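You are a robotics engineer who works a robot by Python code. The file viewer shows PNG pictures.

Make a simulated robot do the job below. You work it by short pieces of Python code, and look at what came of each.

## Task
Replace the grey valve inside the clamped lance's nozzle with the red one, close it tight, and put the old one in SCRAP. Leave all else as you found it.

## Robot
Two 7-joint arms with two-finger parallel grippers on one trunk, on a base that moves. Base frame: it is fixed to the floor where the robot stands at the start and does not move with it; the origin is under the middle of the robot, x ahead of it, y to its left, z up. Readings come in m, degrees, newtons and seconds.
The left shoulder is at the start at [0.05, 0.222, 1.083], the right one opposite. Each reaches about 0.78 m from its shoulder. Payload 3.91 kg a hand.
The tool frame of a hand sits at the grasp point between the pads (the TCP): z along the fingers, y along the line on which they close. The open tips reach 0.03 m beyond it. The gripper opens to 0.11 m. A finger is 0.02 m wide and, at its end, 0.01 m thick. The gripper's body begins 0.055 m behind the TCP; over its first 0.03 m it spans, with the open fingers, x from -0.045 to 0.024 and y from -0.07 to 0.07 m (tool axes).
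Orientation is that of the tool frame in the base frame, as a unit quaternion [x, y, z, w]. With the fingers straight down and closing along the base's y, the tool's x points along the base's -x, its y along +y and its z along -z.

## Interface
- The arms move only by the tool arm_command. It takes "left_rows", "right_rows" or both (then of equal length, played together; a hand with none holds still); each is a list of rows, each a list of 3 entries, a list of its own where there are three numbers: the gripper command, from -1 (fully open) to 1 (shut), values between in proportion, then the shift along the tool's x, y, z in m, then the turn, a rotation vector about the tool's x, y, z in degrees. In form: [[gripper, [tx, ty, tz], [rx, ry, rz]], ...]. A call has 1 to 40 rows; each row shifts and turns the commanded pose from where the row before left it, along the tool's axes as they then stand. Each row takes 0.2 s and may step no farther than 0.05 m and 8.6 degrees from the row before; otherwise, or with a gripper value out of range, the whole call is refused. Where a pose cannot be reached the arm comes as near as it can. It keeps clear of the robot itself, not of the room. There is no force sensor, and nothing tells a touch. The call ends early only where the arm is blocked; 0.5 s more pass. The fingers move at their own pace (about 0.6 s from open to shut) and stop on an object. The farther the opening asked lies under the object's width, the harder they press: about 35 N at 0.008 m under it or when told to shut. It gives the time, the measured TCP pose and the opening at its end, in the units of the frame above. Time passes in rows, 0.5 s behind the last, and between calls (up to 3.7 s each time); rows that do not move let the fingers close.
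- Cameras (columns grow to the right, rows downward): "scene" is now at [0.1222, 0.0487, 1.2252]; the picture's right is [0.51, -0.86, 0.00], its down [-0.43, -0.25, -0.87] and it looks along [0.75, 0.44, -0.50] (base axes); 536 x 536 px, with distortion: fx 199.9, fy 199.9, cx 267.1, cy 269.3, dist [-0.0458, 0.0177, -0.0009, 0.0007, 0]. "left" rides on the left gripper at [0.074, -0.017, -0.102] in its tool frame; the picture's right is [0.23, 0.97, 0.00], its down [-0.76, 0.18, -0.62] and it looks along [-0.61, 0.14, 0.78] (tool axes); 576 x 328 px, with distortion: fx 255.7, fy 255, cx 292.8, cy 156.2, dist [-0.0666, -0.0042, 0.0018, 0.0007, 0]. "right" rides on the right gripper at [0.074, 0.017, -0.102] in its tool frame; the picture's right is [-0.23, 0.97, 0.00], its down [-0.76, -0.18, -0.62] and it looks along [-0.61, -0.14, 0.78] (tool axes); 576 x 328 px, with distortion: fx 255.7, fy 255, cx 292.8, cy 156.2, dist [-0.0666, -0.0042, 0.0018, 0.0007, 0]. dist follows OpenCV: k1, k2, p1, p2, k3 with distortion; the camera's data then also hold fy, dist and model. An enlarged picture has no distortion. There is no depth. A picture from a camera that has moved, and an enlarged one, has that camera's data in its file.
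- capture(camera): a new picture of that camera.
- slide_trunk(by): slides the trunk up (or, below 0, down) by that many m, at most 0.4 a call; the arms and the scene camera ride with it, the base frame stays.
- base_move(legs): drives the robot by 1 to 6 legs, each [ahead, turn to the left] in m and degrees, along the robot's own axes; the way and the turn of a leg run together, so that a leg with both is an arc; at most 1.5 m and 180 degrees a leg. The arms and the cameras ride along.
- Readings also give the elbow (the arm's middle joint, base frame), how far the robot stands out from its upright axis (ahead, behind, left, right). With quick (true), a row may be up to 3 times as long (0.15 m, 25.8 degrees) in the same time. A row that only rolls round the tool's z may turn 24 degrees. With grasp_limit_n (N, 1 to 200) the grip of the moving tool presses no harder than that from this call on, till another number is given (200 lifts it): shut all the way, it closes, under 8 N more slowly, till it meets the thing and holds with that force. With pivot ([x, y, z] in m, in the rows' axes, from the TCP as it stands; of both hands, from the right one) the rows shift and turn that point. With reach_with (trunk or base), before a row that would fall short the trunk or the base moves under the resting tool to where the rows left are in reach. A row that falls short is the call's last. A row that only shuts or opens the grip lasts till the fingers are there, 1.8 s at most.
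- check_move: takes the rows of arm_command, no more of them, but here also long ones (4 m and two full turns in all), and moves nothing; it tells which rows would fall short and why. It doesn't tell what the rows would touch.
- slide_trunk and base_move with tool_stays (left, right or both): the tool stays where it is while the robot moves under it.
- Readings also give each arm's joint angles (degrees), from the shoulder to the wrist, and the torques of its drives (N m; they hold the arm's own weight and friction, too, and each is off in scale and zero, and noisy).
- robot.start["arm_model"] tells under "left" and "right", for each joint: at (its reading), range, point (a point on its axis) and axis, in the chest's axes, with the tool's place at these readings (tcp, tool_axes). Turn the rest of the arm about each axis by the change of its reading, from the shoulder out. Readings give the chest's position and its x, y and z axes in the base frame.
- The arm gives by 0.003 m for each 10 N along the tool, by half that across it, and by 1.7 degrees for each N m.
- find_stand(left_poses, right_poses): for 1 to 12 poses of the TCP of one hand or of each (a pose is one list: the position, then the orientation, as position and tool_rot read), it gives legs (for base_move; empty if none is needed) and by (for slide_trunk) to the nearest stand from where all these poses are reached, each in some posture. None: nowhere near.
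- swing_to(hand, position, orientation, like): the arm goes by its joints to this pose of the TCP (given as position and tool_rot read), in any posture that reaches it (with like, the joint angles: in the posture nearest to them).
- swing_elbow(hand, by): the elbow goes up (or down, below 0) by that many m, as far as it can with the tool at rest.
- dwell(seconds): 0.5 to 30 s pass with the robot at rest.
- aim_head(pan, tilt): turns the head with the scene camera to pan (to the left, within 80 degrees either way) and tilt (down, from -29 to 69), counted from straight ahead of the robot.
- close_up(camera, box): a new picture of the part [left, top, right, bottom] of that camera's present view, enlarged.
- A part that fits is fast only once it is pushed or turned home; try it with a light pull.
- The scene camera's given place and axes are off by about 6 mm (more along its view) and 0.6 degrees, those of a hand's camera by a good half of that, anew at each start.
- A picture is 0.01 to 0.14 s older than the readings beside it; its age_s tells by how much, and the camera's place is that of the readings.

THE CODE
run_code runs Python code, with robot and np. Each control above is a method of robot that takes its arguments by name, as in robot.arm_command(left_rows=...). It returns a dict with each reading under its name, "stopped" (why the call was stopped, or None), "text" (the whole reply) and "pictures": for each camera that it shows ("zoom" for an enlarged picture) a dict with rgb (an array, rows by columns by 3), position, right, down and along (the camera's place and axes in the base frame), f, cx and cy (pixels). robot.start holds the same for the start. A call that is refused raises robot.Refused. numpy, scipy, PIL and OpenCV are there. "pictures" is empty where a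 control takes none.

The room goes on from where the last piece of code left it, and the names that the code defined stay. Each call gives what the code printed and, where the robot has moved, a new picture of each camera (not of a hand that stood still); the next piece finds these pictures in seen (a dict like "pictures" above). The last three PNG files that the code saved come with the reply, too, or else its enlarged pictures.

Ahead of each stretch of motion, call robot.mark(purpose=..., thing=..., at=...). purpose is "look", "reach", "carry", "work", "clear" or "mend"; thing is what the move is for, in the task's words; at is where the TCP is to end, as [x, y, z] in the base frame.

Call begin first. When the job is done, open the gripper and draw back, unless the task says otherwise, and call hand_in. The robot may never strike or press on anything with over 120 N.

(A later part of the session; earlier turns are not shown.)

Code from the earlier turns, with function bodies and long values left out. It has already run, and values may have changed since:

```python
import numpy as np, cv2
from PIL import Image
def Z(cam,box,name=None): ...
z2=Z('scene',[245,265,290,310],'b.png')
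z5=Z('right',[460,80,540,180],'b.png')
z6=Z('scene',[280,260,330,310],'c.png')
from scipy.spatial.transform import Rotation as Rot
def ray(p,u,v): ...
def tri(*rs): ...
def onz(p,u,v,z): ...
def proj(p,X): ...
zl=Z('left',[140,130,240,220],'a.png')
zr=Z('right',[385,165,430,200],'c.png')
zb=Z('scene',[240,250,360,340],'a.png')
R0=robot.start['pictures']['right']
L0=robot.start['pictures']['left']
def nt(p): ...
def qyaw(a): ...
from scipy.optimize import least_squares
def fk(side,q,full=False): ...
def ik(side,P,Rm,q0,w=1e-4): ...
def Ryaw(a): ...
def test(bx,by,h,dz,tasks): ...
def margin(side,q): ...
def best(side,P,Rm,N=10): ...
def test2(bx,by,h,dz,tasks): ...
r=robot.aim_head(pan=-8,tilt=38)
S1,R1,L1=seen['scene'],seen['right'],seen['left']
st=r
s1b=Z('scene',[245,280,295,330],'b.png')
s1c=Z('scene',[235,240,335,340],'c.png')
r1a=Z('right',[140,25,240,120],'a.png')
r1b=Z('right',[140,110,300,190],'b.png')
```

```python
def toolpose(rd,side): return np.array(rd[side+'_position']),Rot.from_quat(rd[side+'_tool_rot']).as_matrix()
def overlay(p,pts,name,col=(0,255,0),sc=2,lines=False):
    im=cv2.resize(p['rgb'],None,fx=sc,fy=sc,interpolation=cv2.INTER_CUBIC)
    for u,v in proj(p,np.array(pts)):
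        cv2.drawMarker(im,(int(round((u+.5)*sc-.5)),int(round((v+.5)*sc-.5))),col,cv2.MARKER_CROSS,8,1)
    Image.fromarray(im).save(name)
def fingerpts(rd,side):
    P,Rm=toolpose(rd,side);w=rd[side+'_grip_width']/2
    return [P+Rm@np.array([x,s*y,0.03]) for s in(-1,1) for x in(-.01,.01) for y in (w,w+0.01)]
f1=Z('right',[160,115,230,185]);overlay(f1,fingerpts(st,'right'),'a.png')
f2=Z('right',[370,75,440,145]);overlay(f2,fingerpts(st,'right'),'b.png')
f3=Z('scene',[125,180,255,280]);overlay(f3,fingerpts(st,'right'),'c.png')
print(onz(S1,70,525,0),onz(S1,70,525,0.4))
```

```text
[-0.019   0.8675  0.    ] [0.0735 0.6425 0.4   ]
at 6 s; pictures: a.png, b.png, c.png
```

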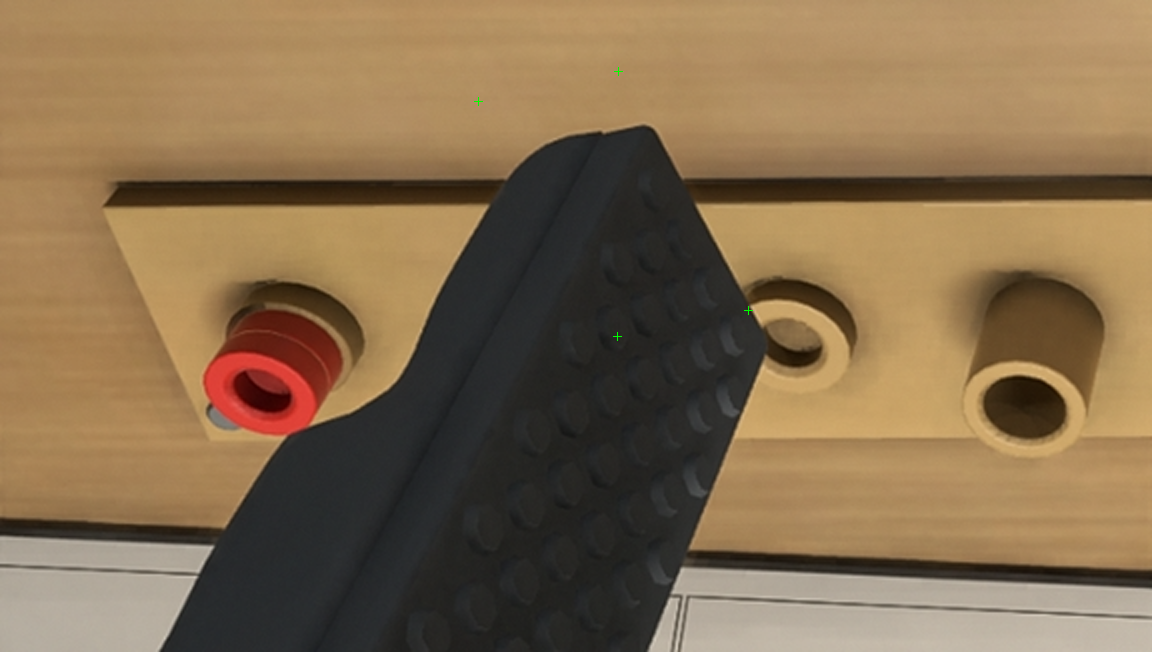

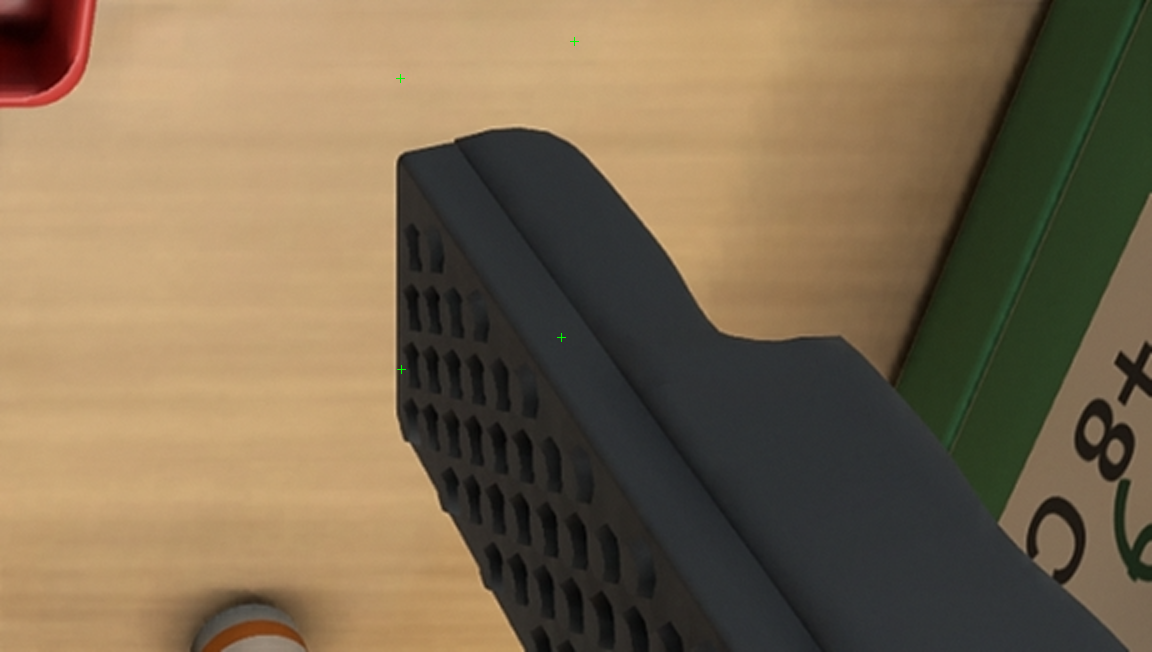

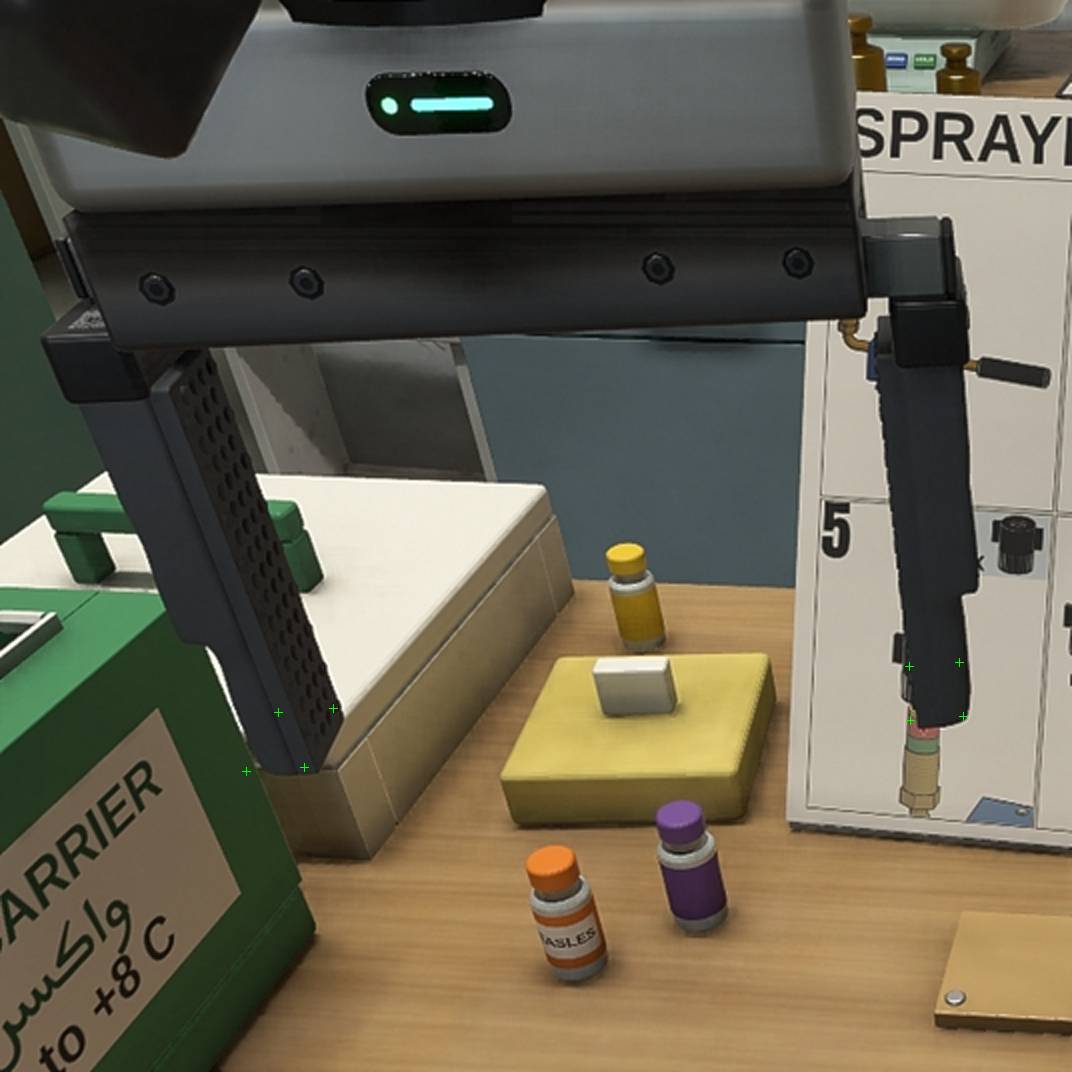

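```python
def mosaic(ps,name,cols=2):
    ims=[p['rgb'] if isinstance(p,dict) else p for p in ps]
    while len(ims)%cols: ims.append(np.zeros_like(ims[0]))
    Image.fromarray(np.vstack([np.hstack(ims[i:i+cols]) for i in range(0,len(ims),cols)])).save(name)
g1=Z('left',[140,70,210,140]);g2=Z('left',[360,115,430,185])
g3=Z('left',[50,190,200,270]);g4=Z('left',[390,235,510,300])
mosaic([g1,g2,g3,g4],'a.png')
g5=Z('right',[105,220,210,280]);g6=Z('right',[350,185,470,250])
mosaic([g5,g6],'b.png')
```

```text
at 6 s; pictures: a.png, b.png
```

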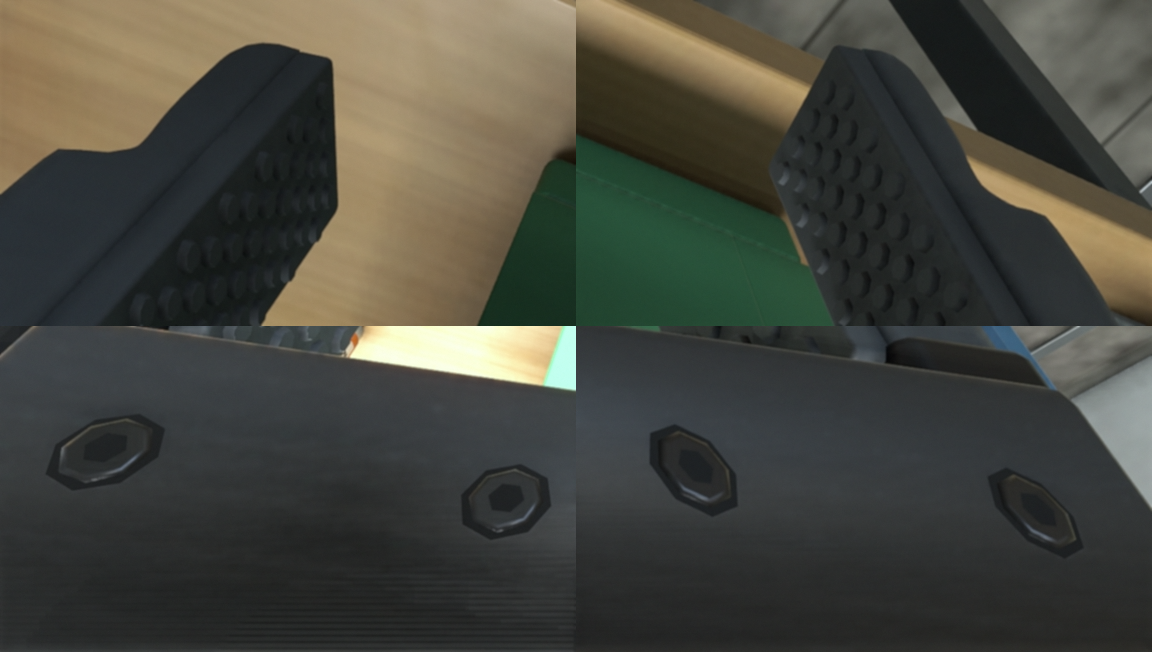

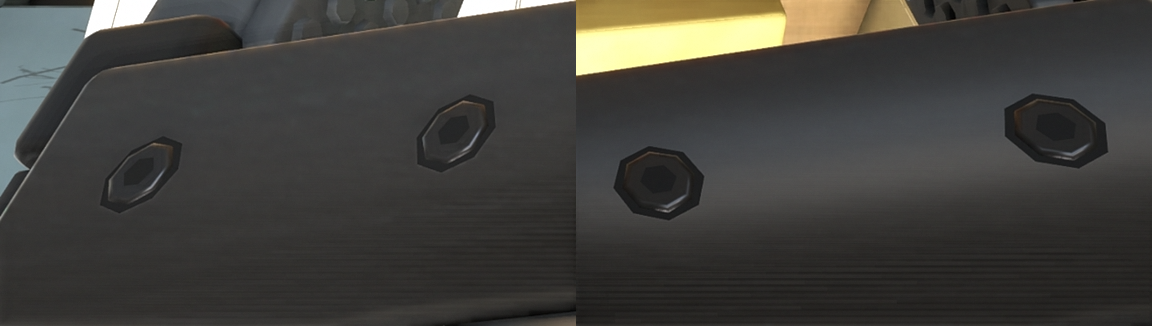

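```python
def camR(p): 
    M=np.array([p['right'],p['down'],p['along']]).T
    u,_,vt=np.linalg.svd(M);return u@vt
for rd,pp in ((robot.start,robot.start['pictures']),(st,{'left':L1,'right':R1})):
    for s in('left','right'):
        P,Rm=toolpose(rd,s);print(s,Rm.T@(pp[s]['position']-P),(Rm.T@camR(pp[s])).T.ravel())
print(type(st['left_position']),st['left_position'],st['left_tool_rot'])
print(S1['position'],s1b['position'],R1['position'],f1['position'],g5['position'])
```

```text
left [ 0.0731 -0.0169 -0.1017] [ 0.2257  0.9742 -0.0016 -0.7613  0.1753 -0.6242 -0.6078  0.1421  0.7813]
right [ 0.0723  0.0175 -0.101 ] [-0.2287  0.9735 -0.0002 -0.7604 -0.1787 -0.6243 -0.6078 -0.1427  0.7811]
left [ 0.0735 -0.0161 -0.1028] [ 0.2265  0.974   0.0017 -0.7611  0.1781 -0.6236 -0.6077  0.14    0.7817]
right [ 0.0736  0.0179 -0.1013] [-0.2289  0.9734 -0.0003 -0.7606 -0.1791 -0.624  -0.6075 -0.1426  0.7814]
<class 'list'> [0.249, 0.6086, 1.0106] [-0.262, 0.965, 0.0, 0.0]
[0.2613 0.1857 1.2122] [0.2613 0.1857 1.2122] [0.3881 0.3587 1.1769] [0.3881 0.3587 1.1769] [0.3881 0.3587 1.1769]
at 6 s; pictures: none, as the robot has not moved
```

```python
def mount(side):
    s=1 if side=='left' else -1
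    a=np.radians(13.13);e=np.arcsin(0.7817)
    rt=np.array([s*np.sin(a),np.cos(a),0]);al=np.array([-np.cos(a)*np.cos(e),s*np.sin(a)*np.cos(e),np.sin(e)])
    return np.array([0.0735,-s*0.01715,-0.1017]),np.array([rt,np.cross(al,rt),al]).T
def tool_from_cam(p,side):
    mp,mR=mount(side);Rt=camR(p)@mR.T
    return np.array(p['position'])-Rt@mp,Rt
def norm_xy(p,u,v):
    o,d=ray(p,u,v);c=np.linalg.solve(np.array([p['right'],p['down'],p['along']]).T,d);return c[:2]/c[2]
OBS=[]  # world points: (name,cam,stand,pos,R,xy,sigma_rad)
GOBS=[] # gripper points: (fn,cam,pos,R,xy,sigma,toolP,toolR)
def ob(name,cam,stand,p,u,v,px=1.0):
    OBS.append((name,cam,stand,np.array(p['position']),camR(p),norm_xy(p,u,v),np.hypot(px/p['f'],0.0007)))
def gob(key,cam,p,u,v,tool,w,px=1.5,extra=0.0005):
    GOBS.append((key,cam,np.array(p['position']),camR(p),norm_xy(p,u,v),np.hypot(px/p['f'],extra),tool[0],tool[1],w))
for nm,c,p,u,v in [('tip','scene',z2,235.5,137),('tip','right',z5,315.5,161.5),('rackL','scene',z2,64,199),('rackL','right',z5,359,156),('tall','scene',z2,316,123),('tall','right',z5,236,264),
 ('near','scene',z2,474,482),('near','right',z5,46,103),('near','left',zl,210,166),('far','scene',z2,494,390),('far','left',zl,246,233),('flange','scene',zb,191,379),('flange','right',z5,6,33),('flange','left',zl,224,62),
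 ('red','right',zr,287,213),('rackR','right',zr,182,244),('sockA','scene',z2,469,197),('sockB','scene',z6,188,248)]: ob(nm,c,0,p,u,v)
for nm,c,p,u,v in [('tip','scene',s1b,229,117),('tip','right',r1a,337.5,269.5),('near','scene',s1c,316,447.5),('near','right',r1a,223,136),('far','scene',s1c,314,378.5),('far','right',r1a,252,225),('flange','right',r1a,240,51),
 ('rackL','scene',s1c,30,248),('rackL','right',r1b,531,128),('tall','scene',s1c,171,193),('tall','right',r1b,374,195),('sockA','scene',s1c,257,226),('sockA','right',r1b,288,167),('sockB','scene',s1c,345,231),('red','scene',s1c,438,216),('red','right',r1b,81,189),('rackR','scene',s1c,468,220)]: ob(nm,c,1,p,u,v)
TR=tool_from_cam(R1,'right');TL=tool_from_cam(L1,'left');w=0.1098
h=lambda x:(x+.5)/2-.5
gob(('tip',1,-1),'right',f1,h(653),h(123),TR,w,2);gob(('tip',-1,-1),'right',f1,h(770),h(347),TR,w,3)
gob(('tip',1,1),'right',f2,h(397),h(154),TR,w,2);gob(('tip',-1,1),'right',f2,h(397),h(428),TR,w,3)
gob(('tip',1,-1),'left',g1,333,58,TL,w,2);gob(('tip',-1,-1),'left',g1,339,205,TL,w,3)
gob(('tip',1,1),'left',g2,835-576,43,TL,w,2);gob(('tip',-1,1),'left',g2,767-576,168,TL,w,3)
gob(('scr','a',-1),'left',g3,105,452-326,TL,w);gob(('scr','b',-1),'left',g3,506,502-326,TL,w)
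gob(('scr','b',1),'left',g4,693-576,470-326,TL,w);gob(('scr','a',1),'left',g4,1036-576,512-326,TL,w)
gob(('scr','a',-1),'right',g5,141,174,TR,w);gob(('scr','b',-1),'right',g5,456,133,TR,w)
gob(('scr','b',1),'right',g6,659-576,183,TR,w);gob(('scr','a',1),'right',g6,1056-576,131,TR,w)
for k,u,v in [(('scr','a',1),156,289),(('scr','b',1),306,283),(('scr','b',-1),658,268),(('scr','a',-1),797,262),(('tip',1,1),318,773),(('tip',-1,1),345,716),(('tip',1,-1),920,728)]:
    gob(k,'scene',f3,h(u),h(v),TR,w,1.2,0.001)
CI={'scene':0,'left':1,'right':2}
def gpt(key,g,w):
    if key[0]=='tip': return np.array([key[1]*g[0],key[2]*(w/2+g[1]),g[2]])
    return np.array([g[3],key[2]*(g[5] if key[1]=='a' else g[6]),g[4]])
G0=np.array([0.009,0.0005,0.03,0.02,-0.06,0.055,0.03]);GS=np.array([0.001,0.001,0.0007,0.02,0.02,0.02,0.02])
def solveBA(verbose=True):
    global CAL,PTS,GEO
    names=sorted({o[0] for o in OBS})
    X0=[tri(*[(o[3],o[4]@np.r_[o[5],1]/np.linalg.norm(np.r_[o[5],1])) for o in OBS if o[0]==n])[0] for n in names]
    x0=np.r_[np.zeros(18),np.zeros(3),G0,np.ravel(X0)]
    def f(x):
        cal=x[:18].reshape(3,6);od=x[18:21];g=x[21:28];X=x[28:].reshape(-1,3);res=[]
        dR=[Rot.from_rotvec(c[3:]).as_matrix() for c in cal];Ro=Rot.from_rotvec([0,0,od[2]]).as_matrix()
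        def e(cam,pos,R,P,xy,s):
            i=CI[cam];c=dR[i].T@(R.T@(P-pos)-cal[i,:3]);return (c[:2]/c[2]-xy)/s
        for n,cam,stand,pos,R,xy,s in OBS:
            P=X[names.index(n)]
            if stand==0: P=Ro@P+np.r_[od[:2],0]
            res.append(e(cam,pos,R,P,xy,s))
        for k,cam,pos,R,xy,s,tp,tR,w in GOBS: res.append(e(cam,pos,R,tp+tR@gpt(k,g,w),xy,s))
        res+= [cal[0]/np.r_[.004,.004,.007,[.007]*3],cal[1]/np.r_[.0025,.0025,.004,[.004]*3],cal[2]/np.r_[.0025,.0025,.004,[.004]*3],od/[.003,.003,.005],(g-G0)/GS]
        return np.concatenate(res)
    s=least_squares(f,x0,x_scale=0.01,loss='soft_l1',f_scale=2)
    cov=np.linalg.inv(s.jac.T@s.jac);sd=np.sqrt(np.diag(cov))
    CAL={k:s.x[6*i:6*i+6] for k,i in CI.items()};GEO=s.x[21:28]
    PTS={n:s.x[28+3*i:31+3*i] for i,n in enumerate(names)}
    if verbose:
        for k in CAL: print(k,CAL[k][:3]*1000,np.degrees(CAL[k][3:]))
        print('odo',s.x[18:21],'geo',GEO)
        for i,n in enumerate(names): print(n,PTS[n],sd[28+3*i:31+3*i]*1000)
        rr=s.fun[:2*(len(OBS)+len(GOBS))].reshape(-1,2);print('rms',np.sqrt((rr**2).mean()))
        for o,e_ in zip(OBS+GOBS,rr):
            if np.abs(e_).max()>2.2: print('  big',o[0],o[1],e_)
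solveBA()
```

```text
scene [-1.4526 -0.2919 -8.6715] [ 0.1048  0.3154 -0.0959]
left [ 2.2442 -1.8448 10.6298] [0.3073 0.1265 0.1357]
right [ 0.3633 -3.7059 -5.4417] [-0.274  -0.1846 -0.2959]
odo [-0.0006 -0.0002 -0.0003] geo [ 0.0097  0.0008  0.0299  0.023  -0.0642  0.046   0.0252]
far [0.5734 0.2426 0.8441] [0.9508 0.5895 1.3147]
flange [0.5152 0.2239 0.8073] [0.8169 0.579  1.318 ]
near [0.5372 0.2309 0.8444] [0.7669 0.5506 1.1893]
rackL [0.6352 0.4233 0.8076] [1.4426 0.8043 1.6392]
rackR [0.7522 0.1974 0.8087] [3.9683 1.0817 3.3856]
red [0.7253 0.2127 0.828 ] [1.4924 0.7537 1.4878]
sockA [0.6954 0.3087 0.8124] [2.038  0.7769 1.9826]
sockB [0.7113 0.2608 0.8125] [4.1001 1.2757 3.4434]
tall [0.6795 0.3554 0.8344] [1.4934 0.7088 1.5576]
tip [0.5358 0.2986 0.924 ] [0.7003 0.4398 1.1074]
rms 0.49373676632344576
at 6 s; pictures: none, as the robot has not moved
```

```python
def cc(p,cam):
    c=CAL[cam];R=camR(p);R2=R@Rot.from_rotvec(c[3:]).as_matrix();q=dict(p)
    q['position']=np.array(p['position'])+R@c[:3];q['right'],q['down'],q['along']=R2.T
    return q
def circ(c,r,z=None,n=48,Rm=None):
    a=np.linspace(0,2*np.pi,n,endpoint=False);L=np.c_[r*np.cos(a),r*np.sin(a),np.zeros(n)]
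    if Rm is not None: return np.array(c)+L@Rm.T
    return np.r_[c[0],c[1],c[2] if z is None else z]+L
def draw(p,cam,sets,sc=2):
    im=cv2.resize(p['rgb'],None,fx=sc,fy=sc,interpolation=cv2.INTER_CUBIC);q=cc(p,cam)
    cols=[(0,255,0),(0,255,255),(255,0,255),(255,255,255),(255,128,0),(80,160,255)]
    for i,S in enumerate(sets):
        for u,v in proj(q,np.array(S)): cv2.circle(im,(int(round((u+.5)*sc-.5)),int(round((v+.5)*sc-.5))),1,cols[i%6],-1)
    return im
N=PTS['tip'].copy()
sets=[circ(N,0.0065,0.9225),circ(N,0.015,0.914),circ(N,0.015,0.874),circ(N,0.011,0.862)]
Image.fromarray(draw(s1b,'scene',sets)).save('a.png');Image.fromarray(draw(r1a,'right',sets)).save('b.png')
q=cc(s1b,'scene');q2=cc(r1a,'right')
for z in (0.912,0.914):
    a=onz(q,117,147,z);b=onz(q,342,159,z);print(a,b,np.linalg.norm(a-b),np.degrees(np.arctan2(*(a-b)[1::-1])))
    a=onz(q2,411,255,z);b=onz(q2,282,256,z);print(a,b,np.linalg.norm(a-b),np.degrees(np.arctan2(*(a-b)[1::-1])))
```

```text
[0.5306 0.3209 0.912 ] [0.5447 0.2776 0.912 ] 0.045483059919172106 108.0366956825428
[0.5294 0.3203 0.912 ] [0.5436 0.2765 0.912 ] 0.046067986403578495 107.89287543000061
[0.5288 0.32   0.914 ] [0.5428 0.277  0.914 ] 0.04518555822024359 108.0366956825429
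[0.5283 0.3206 0.914 ] [0.5424 0.2771 0.914 ] 0.04572270082367873 107.89287543000053
at 6 s; pictures: a.png, b.png
```

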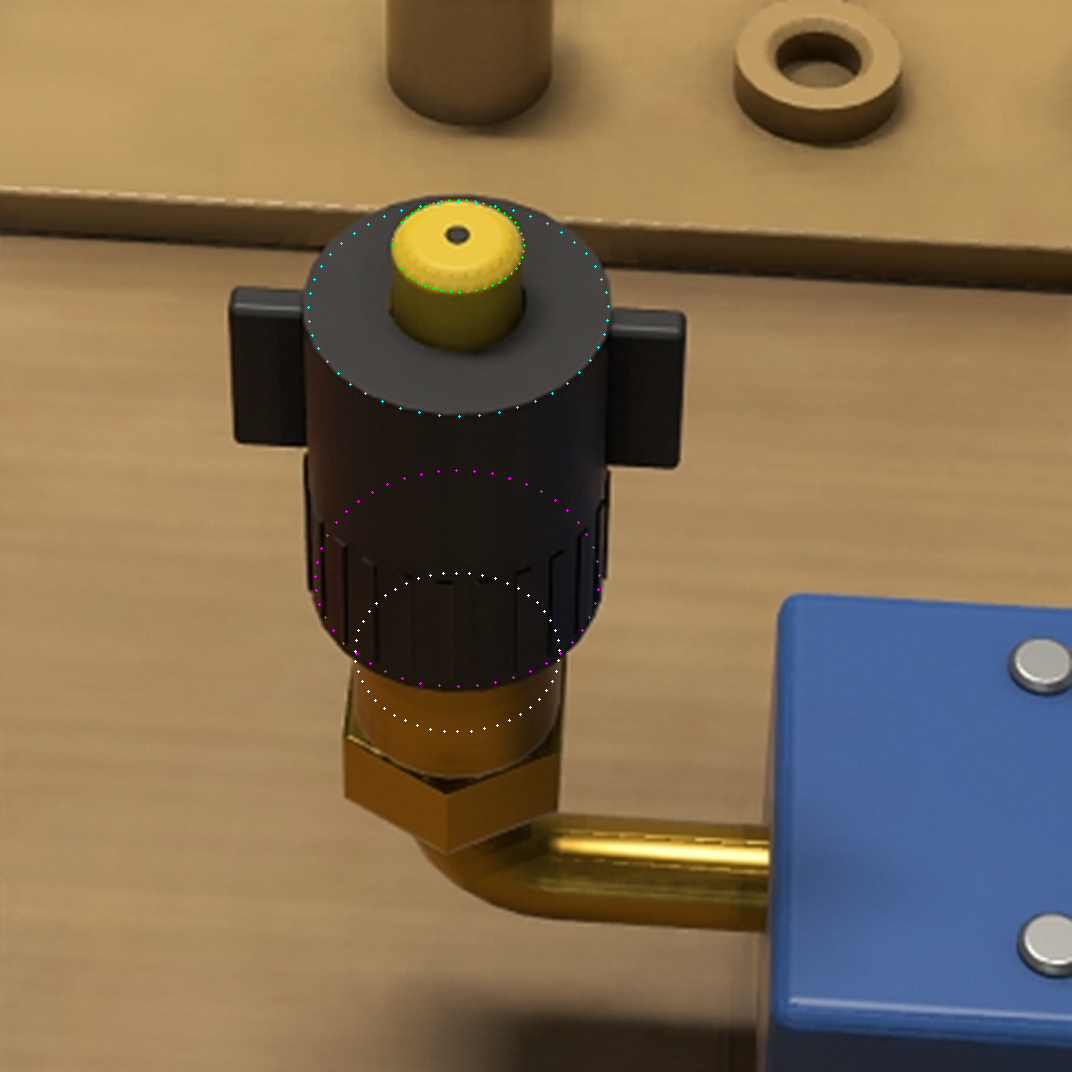

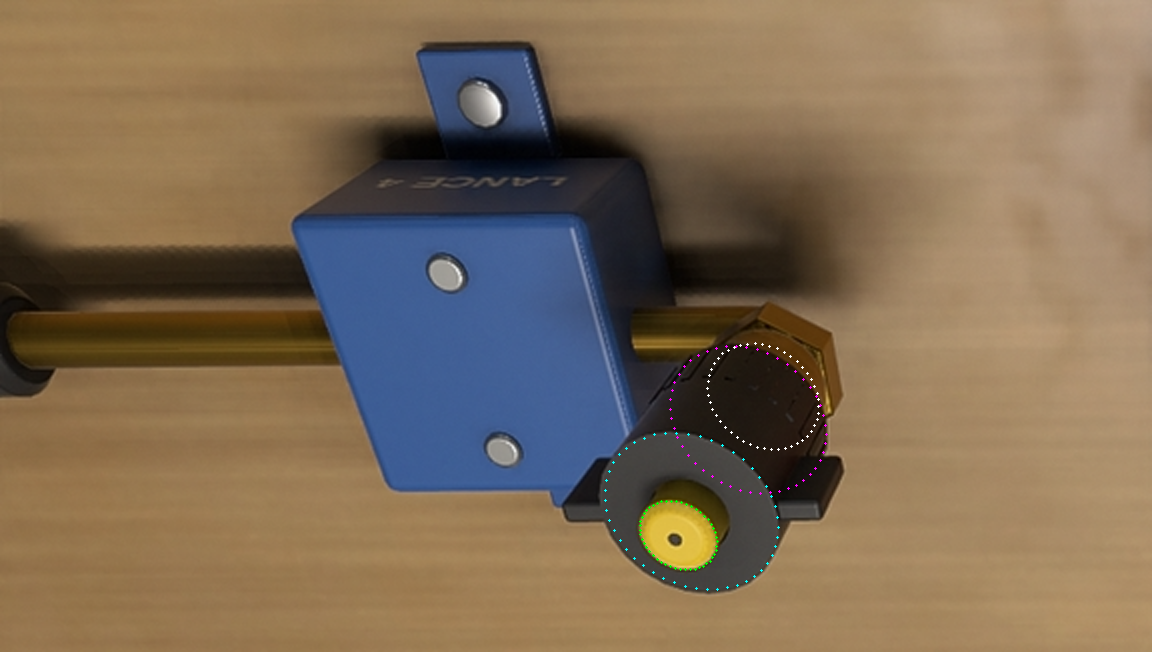

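```python
from scipy.interpolate import PchipInterpolator
from scipy.spatial.transform import Slerp
def yaw_of(Rm): return np.degrees(np.arctan2(-Rm[1,0],-Rm[0,0]))
def gval(w): return float(np.clip(1-2*w/0.11,-1,1))
def pose_now(side):
    p=robot.capture(camera=side)['pictures'][side]
    return tool_from_cam(p,side)
def rows_from(P0,R0,poses,grips):
    rows=[];P,Rm=np.array(P0),R0
    for (Pn,Rn),g in zip(poses,grips):
        rows.append([float(g),(Rm.T@(Pn-P)).tolist(),np.degrees(Rot.from_matrix(Rm.T@Rn).as_rotvec()).tolist()])
        P,Rm=np.array(Pn),Rn
    return rows
def path(P0,R0,wps,n=None,vmax=0.04,wmax=8.0,y0=None):
    """wps: list of (pos,yaw); smooth path with eased ends; tilt of the start pose is blended out"""
    ya=yaw_of(R0)
    if y0 is not None: ya+=360*round((y0-ya)/360)
    K=np.array([np.r_[P0,ya]]+[np.r_[p,y] for p,y in wps])
    d=np.maximum(np.linalg.norm(np.diff(K[:,:3],axis=0),axis=1)/vmax,np.abs(np.diff(K[:,3]))/wmax)+1e-6
    s=np.r_[0,np.cumsum(d)];sp=PchipInterpolator(s,K) 
    tilt=Rot.from_matrix(R0@Ryaw(ya).T).as_rotvec()
    m=n or max(2,int(np.ceil(s[-1])))
    while True:
        v=np.minimum(np.minimum(np.arange(1,m+1),np.arange(m,0,-1))/2.0,1.0);u=np.cumsum(v)/v.sum()
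        Q=sp(u*s[-1]);D=np.diff(np.vstack([K[0],Q]),axis=0)
        if n or (np.linalg.norm(D[:,:3],axis=1).max()<=min(0.049,vmax*1.15) and np.abs(D[:,3]).max()<=8.4): break
        m+=1
    return [(q[:3],Rot.from_rotvec(tilt*(1-k)).as_matrix()@Ryaw(q[3])) for q,k in zip(Q,u)]
PL,RL=pose_now('left');PR,RR=pose_now('right')
print(PL,yaw_of(RL),RL[:,2],PR,yaw_of(RR),RR[:,2])
pl=path(PL,RL,[([0.40,0.43,1.0],-35),([N[0],N[1],0.975],-102)])
pr=path(PR,RR,[([0.535,0.20,1.04],25),([0.565,0.06,0.99],18)])
print(len(pl),len(pr))
c=robot.check_move(left_rows=rows_from(PL,RL,pl,[0]*len(pl)),right_rows=rows_from(PR,RR,pr+[pr[-1]]*(len(pl)-len(pr)),[0]*len(pl)))
print(c['text'])
```

```text
[0.2486 0.6093 1.0117] 30.343431178682117 [ 0.0012 -0.0013 -1.    ] [0.4603 0.381  1.0752] 30.276210384014867 [ 0.0003  0.0004 -1.    ]
17 9
left hand would fall short: row 10, 11, 12, 13, 14, 15, 16, 17 (row 10: joint 1, 2 at its end (1 is at the shoulder); short by 0.008 m and 2.0 degrees; the last pose is in reach with the trunk moved by 0.15 m; with reach_with the robot looks for a place from which the rows are in reach)
at 6 s; pictures: scene
```

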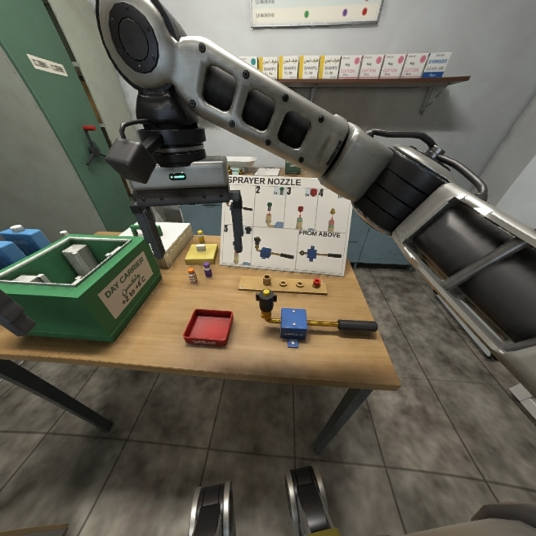

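```python
def chest(rd): return np.array(rd['chest position']),np.array(rd['chest axes']).T
def fkw(side,q,rd):
    c,Rc=chest(rd);T,A,pts=fk(side,q,True);return Rc@T+c,Rc@A,[Rc@p+c for p in pts]
def ikw(side,P,Rm,q0,rd,dz=0):
    c,Rc=chest(rd);c=c+[0,0,dz];return ik(side,Rc.T@(np.array(P)-c),Rc.T@Rm,q0)
for z in (0.92,0.95,0.975):
  for yw in (-102,18):
    pl=path(PL,RL,[([N[0],N[1],z],yw)],n=20)
    prr=path(PR,RR,[([0.565,0.06,0.99],18)],n=10)
    c=robot.check_move(left_rows=rows_from(PL,RL,pl,[0]*len(pl)),right_rows=rows_from(PR,RR,prr+[prr[-1]]*10,[0]*20))
    print(z,yw,c['text'][:330])
for q0 in ([90,0,-80,80,90,-100,-55],[100,0,-95,80,100,-90,-55],[110,0,-110,80,110,-80,-55]):
    q,e=ikw('left',[N[0],N[1],0.985],Ryaw(-102),q0,st);print(np.round(q),e,fkw('left',q,st)[2][3])
qa=np.array(st['left_joint angles'])
q,e=ikw('left',[N[0],N[1],0.985],Ryaw(-102),[100,0,-95,80,100,-90,-55],st)
for u in np.linspace(0,1,11):
    T,A,p=fkw('left',qa+(q-qa)*u,st);print(round(u,1),nt(T),A[:,2],nt(p[3]))
```

```text
0.92 -102 left hand would fall short: row 13, 14, 15, 16, 17, 18, 19, 20 (row 13: joint 1, 2 at its end (1 is at the shoulder); short by 0.015 m and 4.0 degrees; the last pose is in reach with the trunk moved by 0.1 m; with reach_with the robot looks for a place from which the rows are in reach)
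0.92 18 left hand would fall short: row 13, 14, 15, 16, 17, 18, 19, 20 (row 13: joint 1, 2 at its end (1 is at the shoulder); short by 0.015 m and 0.0 degrees; the last pose is in reach with the trunk moved by 0.1 m; with reach_with the robot looks for a place from which the rows are in reach)
0.95 -102 left hand would fall short: row 13, 14, 15, 16, 17, 18, 19, 20 (row 13: joint 1, 2 at its end (1 is at the shoulder); short by 0.013 m and 3.0 degrees; the last pose is in reach with the trunk moved by 0.15 m; with reach_with the robot looks for a place from which the rows are in reach)
0.95 18 left hand would fall short: row 13, 14, 15, 16, 17, 18, 19, 20 (row 13: joint 1, 2 at its end (1 is at the shoulder); short by 0.013 m and 0.0 degrees; the last pose is in reach with the trunk moved by 0.15 m; with reach_with the robot looks for a place from which the rows are in reach)
0.975 -102 left hand would fall short: row 13, 14, 15, 16, 17, 18, 19, 20 (row 13: joint 1, 2 at its end (1 is at the shoulder); short by 0.012 m and 3.0 degrees; the last pose is in reach with the trunk moved by 0.15 m; with reach_with the robot looks for a place from which the rows are in reach)
0.975 18 left hand would fall short: row 13, 14, 15, 16, 17, 18, 19, 20 (row 13: joint 1, 2 at its end (1 is at the shoulder); short by 0.012 m and 0.0 degrees; the last pose is in reach with the trunk moved by 0.15 m; with reach_with the robot looks for a place from which the rows are in reach)
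[  94.    3.  -77.   80.   92. -103.  -54.] 4.0438786623777583e-07 [0.3337 0.4934 1.1075]
[104.   4. -90.  80. 104. -93. -55.] 5.404810295368307e-07 [0.3242 0.494  1.1549]
[ 114.    3. -103.   80.  116.  -84.  -59.] 9.376280535415567e-07 [0.314  0.4818 1.1988]
0.0 [0.426  0.5027 1.0092] [ 0.0007  0.0015 -1.    ] [0.1488 0.5838 1.1928]
0.1 [0.4278 0.5206 0.9911] [ 0.1263 -0.1327 -0.9831] [0.1301 0.5972 1.1398]
0.2 [0.4423 0.5182 0.9666] [ 0.2333 -0.2704 -0.9341] [0.1344 0.6037 1.0846]
0.3 [0.4701 0.495  0.9443] [ 0.2988 -0.4029 -0.8651] [0.161  0.6029 1.0356]
0.4 [0.5062 0.4526 0.9315] [ 0.309  -0.5183 -0.7974] [0.2059 0.5943 1.0001]
0.5 [0.5428 0.3951 0.9308] [ 0.264  -0.6003 -0.7549] [0.2626 0.5774 0.9832]
0.6 [0.5722 0.3287 0.9403] [ 0.1792 -0.63   -0.7556] [0.3232 0.5518 0.9873]
0.7 [0.5901 0.2608 0.9547] [ 0.082  -0.5899 -0.8033] [0.3795 0.5174 1.0114]
0.8 [0.5973 0.1993 0.968 ] [ 0.0041 -0.4686 -0.8834] [0.4242 0.4748 1.0517]
0.9 [0.5989 0.1506 0.9775] [-0.0276 -0.2667 -0.9634] [0.4522 0.425  1.102 ]
1.0 [0.6018 0.1184 0.985 ] [ 0.  0. -1.] [0.4609 0.3696 1.1549]
at 6 s; pictures: scene
```

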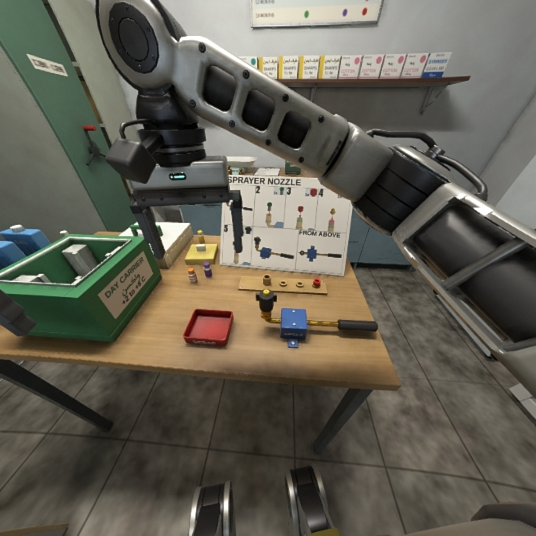

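```python
LOG=[]
CMD={'P':PR.copy(),'R':RR.copy(),'yaw':yaw_of(RR),'g':-1.0}
def show(r):
    P,Rm=pose_now('right');y=yaw_of(Rm);y+=360*round((CMD['yaw']-y)/360)
    LOG.append((P,Rm,np.array(r['right_position']),CMD['P'].copy(),CMD['yaw'],r))
    print('t',r['time_s'],'stopped',r['stopped'],'| pos',P,'read',r['right_position'],'err mm',np.round((P-CMD['P'])*1000,1),'yaw',round(y,2),'cmd',round(CMD['yaw'],2),'tilt',np.round(np.degrees(Rm[:2,2]),2),'w',r['right_grip_width'])
    print('   q',r['right_joint angles'],'tau',r['right_joint torques'],'chest z',r['chest position'][2])
    return P,Rm
def play(poses,grips,yaw,check=True,**kw):
    if np.isscalar(grips): grips=[grips]*len(poses)
    rows=rows_from(CMD['P'],CMD['R'],poses,grips)
    if check:
        c=robot.check_move(right_rows=rows)['text']
        if 'short' in c and 'no row' not in c.lower(): print('CHECK:',c);raise RuntimeError('not moved')
    r=robot.arm_command(right_rows=rows,**kw)
    CMD.update(P=np.array(poses[-1][0]),R=poses[-1][1],yaw=yaw,g=grips[-1])
    show(r);return r
def go(wps,g=None,**kw):
    pk={k:kw.pop(k) for k in ('n','vmax','wmax') if k in kw}
    ps=path(CMD['P'],CMD['R'],wps,y0=CMD['yaw'],**pk)
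    g=CMD['g'] if g is None else g
    return play(ps,g,wps[-1][1],**kw)
ps=path(PR,RR,[([N[0],N[1],0.972],-55)])
print(robot.check_move(right_rows=rows_from(PR,RR,ps,[0]*len(ps)))['text'])
robot.mark(purpose='reach',thing='nozzle cap',at=[N[0],N[1],0.920])
r=go([([N[0]-0.012,N[1]+0.012,1.015],-25),([N[0],N[1],0.972],-55)],g=gval(0.06))
```

```text
every row is in reach
t 8.9 stopped None | pos [0.5349 0.2996 0.9722] read [0.5356, 0.2982, 0.9724] err mm [-0.9  1.   0.2] yaw -54.94 cmd -55 tilt [-0.02 -0.04] w 0.0601
   q [103.5, 23.8, -92.0, 97.1, 102.7, -92.0, 158.6] tau [12.45, 0.23, 7.32, -1.26, -0.01, 0.04, 0.07] chest z 1.0844
at 9 s; pictures: scene, right
```

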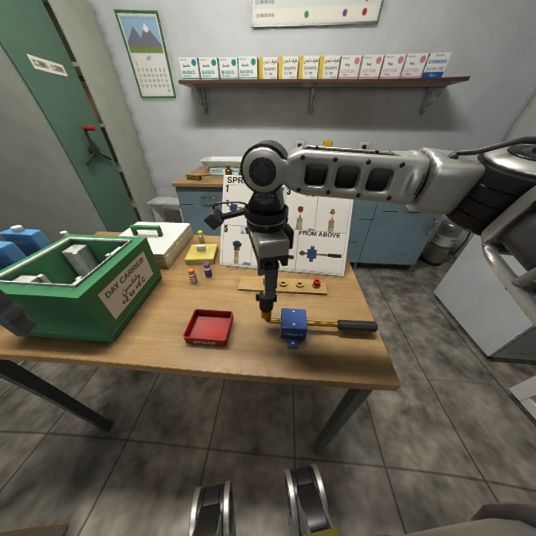

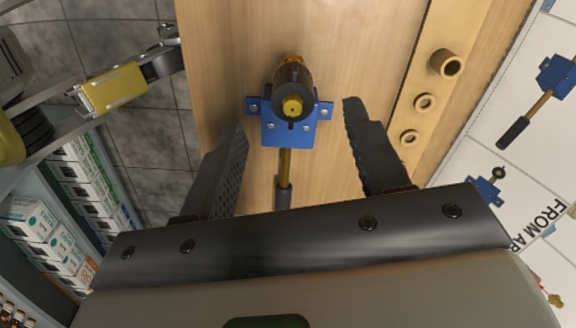

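```python
a1=Z('right',[240,70,340,150]);a2=Z('right',[385,40,475,150]);a3=Z('scene',[235,260,335,340])
names=['tip','near','far','flange','tall','sockA','sockB']
im1=draw(a1,'right',[[PTS[k] for k in names]]);im2=draw(a2,'right',[[PTS[k] for k in names]])
Image.fromarray(im1).save('a.png');Image.fromarray(im2).save('b.png')
P,Rm=pose_now('right')
fp=[P+Rm@gpt(('tip',i,j),GEO,0.06) for i in(-1,1) for j in(-1,1)]
Image.fromarray(draw(a3,'scene',[[PTS[k] for k in names+['red','rackL','rackR']],fp])).save('c.png')
for k in names: print(k,proj(cc(a1,'right'),PTS[k])*2+.5,proj(cc(a2,'right'),PTS[k])*2+.5)
print(a3['position'],S1['position'],r['chest position'],r['chest axes'])
```

```text
tip [[609.0297 334.3828]] [[-211.1091  433.5503]]
near [[427.618  466.3562]] [[-336.5766  524.8254]]
far [[713.1594 483.3497]] [[-139.0911  536.5784]]
flange [[287.8142 318.6825]] [[-433.2675  422.6916]]
tall [[1931.4321  -25.1304]] [[703.4881 184.9044]]
sockA [[1690.104   270.5086]] [[536.5813 389.3737]]
sockB [[1562.2978  565.0782]] [[448.1882 593.1033]]
[0.2613 0.1857 1.2128] [0.2613 0.1857 1.2122] [0.1426, 0.1301, 1.0844] [[0.8635, 0.5043, 0.0], [-0.5043, 0.8635, 0.0], [0.0, 0.0, 1.0]]
at 9 s; pictures: a.png, b.png, c.png
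```

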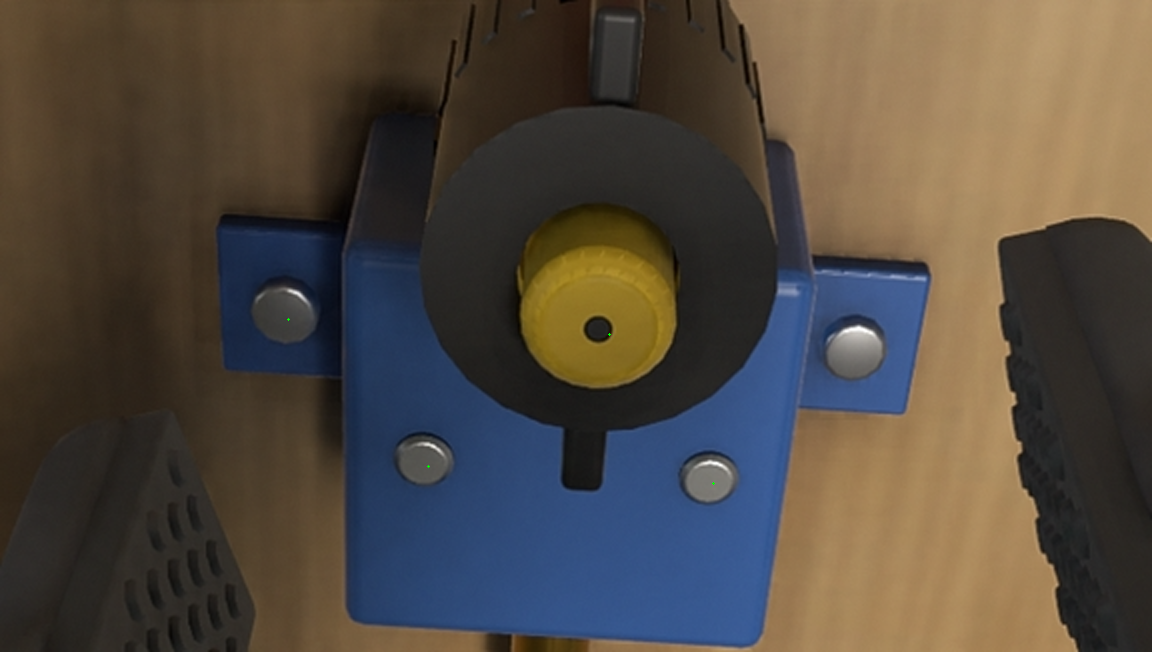

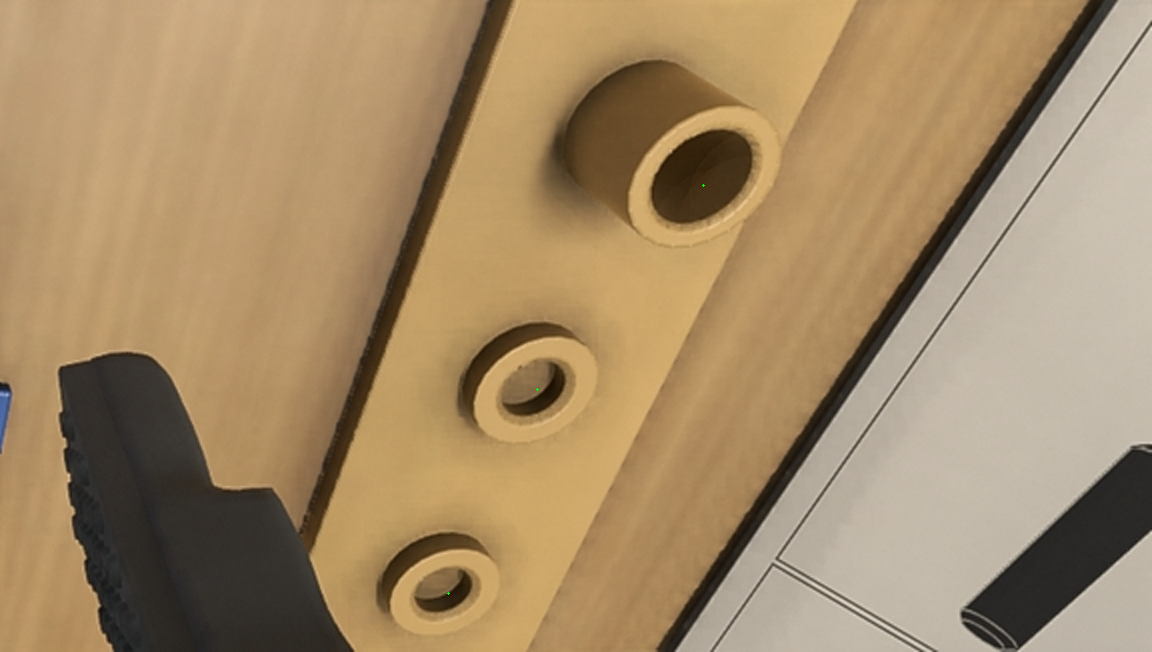

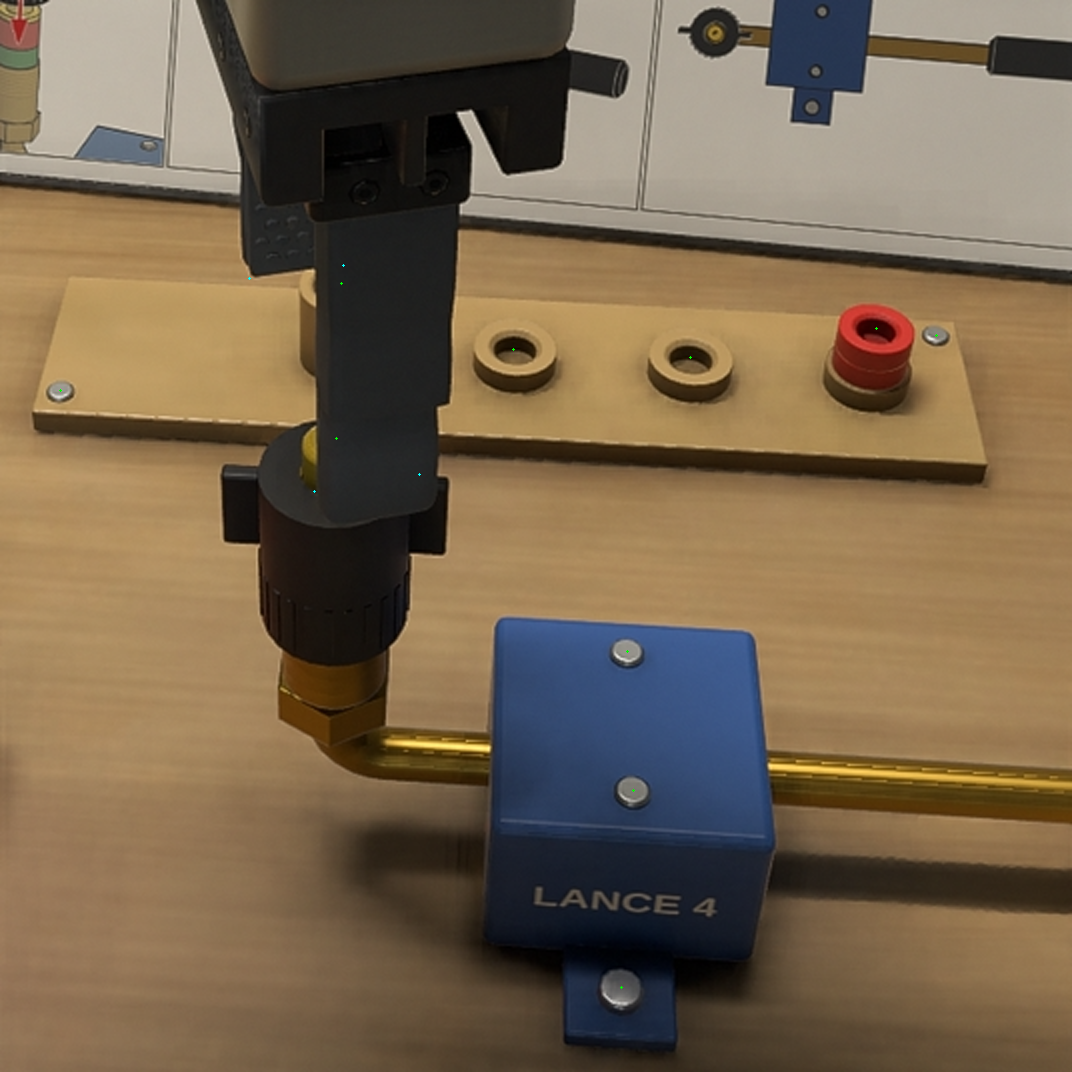

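```python
for nm,p,u,v in [('tip',a1,598,329),('near',a1,424,460),('far',a1,709,479),('flange',a1,285,312),('tall',a2,704,176),('sockA',a2,535,388),('sockB',a2,444,591)]: ob(nm,'right',1,p,h(u),h(v))
for nm,p,u,v in [('near',a3,632,790),('far',a3,627,651),('flange',a3,621,988),('sockA',a3,514,348),('sockB',a3,690,357),('red',a3,876,328),('rackL',a3,60,391),('rackR',a3,935,334)]: ob(nm,'scene',1,p,h(u),h(v))
T2=tool_from_cam(a1,'right')
gob(('tip',1,-1),'right',a1,h(172),h(408),T2,0.0601,2);gob(('tip',-1,-1),'right',a1,h(257),h(612),T2,0.0601,3);gob(('tip',1,1),'right',a1,h(998),h(239),T2,0.0601,2)
READ={}  # epoch key -> TCP reading minus camera-derived TCP
def ekey(pos): return tuple(np.round(pos,4))
def reg(p,rd,side='right'): READ[ekey(p['position'])]=np.array(rd[side+'_position'])-tool_from_cam(p,side)[0]
reg(R0,robot.start);reg(L0,robot.start,'left');reg(R1,st);reg(a1,r)
def solveBA(verbose=True):
    global CAL,PTS,GEO,EP
    names=sorted({o[0] for o in OBS});eps=sorted({ekey(o[3]) for o in OBS if o[1]!='scene'})
    X0=[PTS[n] if n in PTS else tri(*[(o[3],o[4]@np.r_[o[5],1]/np.linalg.norm(np.r_[o[5],1])) for o in OBS if o[0]==n])[0] for n in names]
    nx=28+3*len(names)
    x0=np.r_[CAL['scene'],CAL['left'],CAL['right'],np.zeros(3),GEO,np.ravel(X0),np.zeros(6*len(eps))]
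    oi=np.array([CI[o[1]] for o in OBS]);on=np.array([names.index(o[0]) for o in OBS]);os_=np.array([o[2]==0 for o in OBS])
    oe=np.array([eps.index(ekey(o[3])) if o[1]!='scene' else -1 for o in OBS])
    op=np.array([o[3] for o in OBS]);oR=np.array([o[4] for o in OBS]);oxy=np.array([o[5] for o in OBS]);osg=np.array([o[6] for o in OBS])
    rd=np.array([READ.get(k,np.zeros(3))/2 for k in eps])
    def f(x):
        cal=x[:18].reshape(3,6);od=x[18:21];g=x[21:28];X=x[28:nx].reshape(-1,3);E=np.vstack([x[nx:].reshape(-1,6),np.zeros(6)])
        dR=Rot.from_rotvec(cal[:,3:]).as_matrix();Ro=Rot.from_rotvec([0,0,od[2]]).as_matrix()
        P=X[on].copy();P[os_]=P[os_]@Ro.T+np.r_[od[:2],0]
        D=P-op-E[oe,:3];D=D-np.cross(E[oe,3:],D)
        c=np.einsum('nji,nj->ni',dR[oi],np.einsum('nji,nj->ni',oR,D)-cal[oi,:3])
        res=[((c[:,:2]/c[:,2:]-oxy)/osg[:,None]).ravel()]
        for k,cam,pos,R,xy,s,tp,tR,w in GOBS:
            i=CI[cam];P=tp+tR@gpt(k,g,w)
            if cam=='scene': P=P+E[eps.index(ekey(R1['position'])),:3]
            c=dR[i].T@(R.T@(P-pos)-cal[i,:3]);res.append((c[:2]/c[2]-xy)/s)
        res+= [cal[0]/np.r_[.004,.004,.007,[.007]*3],cal[1]/np.r_[.0025,.0025,.006,[.004]*3],cal[2]/np.r_[.0025,.0025,.006,[.004]*3],od/[.002,.002,.003],(g-G0)/GS,((E[:-1,:3]-rd)/0.0005).ravel(),(E[:-1,3:]/0.0015).ravel()]
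        return np.concatenate(res)
    s=least_squares(f,x0,x_scale=0.01,loss='soft_l1',f_scale=2)
    sd=np.sqrt(np.diag(np.linalg.inv(s.jac.T@s.jac)))
    CAL={k:s.x[6*i:6*i+6] for k,i in CI.items()};GEO=s.x[21:28]
    PTS={n:s.x[28+3*i:31+3*i] for i,n in enumerate(names)};EP={k:s.x[nx+6*i:nx+6*i+6] for i,k in enumerate(eps)}
    if verbose:
        for k in CAL: print(k,CAL[k][:3]*1000,np.degrees(CAL[k][3:]))
        print('odo',s.x[18:21],'geo',GEO)
        for i,n in enumerate(names): print(n,PTS[n],np.round(sd[28+3*i:31+3*i]*1000,1))
        for k in eps: print('  ep',k,np.round(EP[k][:3]*1000,1),np.round(READ.get(k,np.zeros(3))*1000,1),np.round(np.degrees(EP[k][3:]),2))
        rr=s.fun[:2*(len(OBS)+len(GOBS))].reshape(-1,2);print('rms',np.sqrt((rr**2).mean()))
        for o,e_ in zip(OBS+GOBS,rr):
            if np.abs(e_).max()>2.2: print('  big',o[0],o[1],e_)
solveBA()
print('true TCP',T2[0]+EP[ekey(a1['position'])][:3],'cmd',CMD['P'])
```

```text
scene [-0.7676 -0.4289 -8.0053] [ 0.131   0.2259 -0.0824]
left [ 2.368  -2.1198 10.7264] [0.1455 0.0614 0.1133]
right [ 0.2529 -3.8372 -5.3215] [-0.2965 -0.1439 -0.272 ]
odo [-0.0012 -0.0002 -0.0004] geo [ 0.0097  0.0007  0.0299  0.0232 -0.0641  0.0459  0.0251]
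far [0.5731 0.2428 0.8452] [0.7 0.6 1.3]
flange [0.5153 0.2242 0.8079] [0.6 0.6 1.3]
near [0.5371 0.2312 0.8452] [0.6 0.6 1.2]
rackL [0.6343 0.4229 0.8093] [1.4 0.9 1.9]
rackR [0.7533 0.1982 0.8084] [3.4 1.1 3. ]
red [0.7247 0.2131 0.8291] [1.6 0.8 1.7]
sockA [0.6942 0.3085 0.8142] [1.5 0.6 1.9]
sockB [0.7095 0.2609 0.8145] [1.5 0.7 1.8]
tall [0.6789 0.3556 0.8354] [1.4 0.6 1.8]
tip [0.5353 0.2984 0.9252] [0.5 0.4 1.1]
  ep (np.float64(0.2609), np.float64(0.3421), np.float64(1.1117)) [-0.4 -0.1 -0.2] [-0.4 -0.4 -0. ] [0.03 0.06 0.01]
  ep (np.float64(0.3267), np.float64(0.0723), np.float64(1.1772)) [-0.9 -0.   0.4] [-1.3 -0.3  0.7] [ 0.   -0.03  0.03]
  ep (np.float64(0.3881), np.float64(0.3587), np.float64(1.1769)) [ 0.3 -0.4  0.2] [ 0.3 -0.5  0.4] [ 0. -0. -0.]
  ep (np.float64(0.5068), np.float64(0.3697), np.float64(1.0739)) [ 0.6 -0.8  0.2] [ 0.7 -1.4  0.2] [-0.02 -0.02 -0.01]
rms 0.39685606721196864
true TCP [0.5355 0.2988 0.9724] cmd [0.5358 0.2986 0.972 ]
at 9 s; pictures: none, as the robot has not moved
```

```python
N=np.array([0.5356,0.2983,0.925])
def hold(g,n=1): return [(CMD['P'].copy(),CMD['R'].copy())]*n,[g]*n
ps=path(CMD['P'],CMD['R'],[([N[0],N[1],0.921],-55)],y0=CMD['yaw'],vmax=0.015)
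r=play(ps+[ps[-1]],[gval(0.06)]*len(ps)+[1.0],-55)
def T_(p):
    return tool_from_cam(p,'right')
def handview(name='a.png',box=[240,90,350,190],sets=None):
    p=Z('right',box);P,Rm=T_(p)
    im=draw(p,'right',sets(P,Rm) if sets else [])
    Image.fromarray(im).save(name);return p
def sceneview(name='b.png',box=[240,275,295,330],sets=[]):
    p=Z('scene',box);Image.fromarray(draw(p,'scene',sets)).save(name);return p
b1=handview(sets=lambda P,Rm:[circ(P+Rm@[0,0,0.0055],0.015,Rm=Rm),[P+Rm@[0,0,-0.004]]])
b2=sceneview()
```

```text
t 10.8 stopped None | pos [0.5355 0.2983 0.9199] read [0.5364, 0.2966, 0.92] err mm [-0.1  0.  -1.1] yaw -55.08 cmd -55 tilt [0.08 0.02] w 0.0297
   q [99.4, 24.2, -96.5, 99.1, 98.1, -86.2, 159.5] tau [11.58, -0.09, 7.29, -1.24, -0.01, -0.02, 0.05] chest z 1.084
at 11 s; pictures: scene, right, a.png, b.png
```

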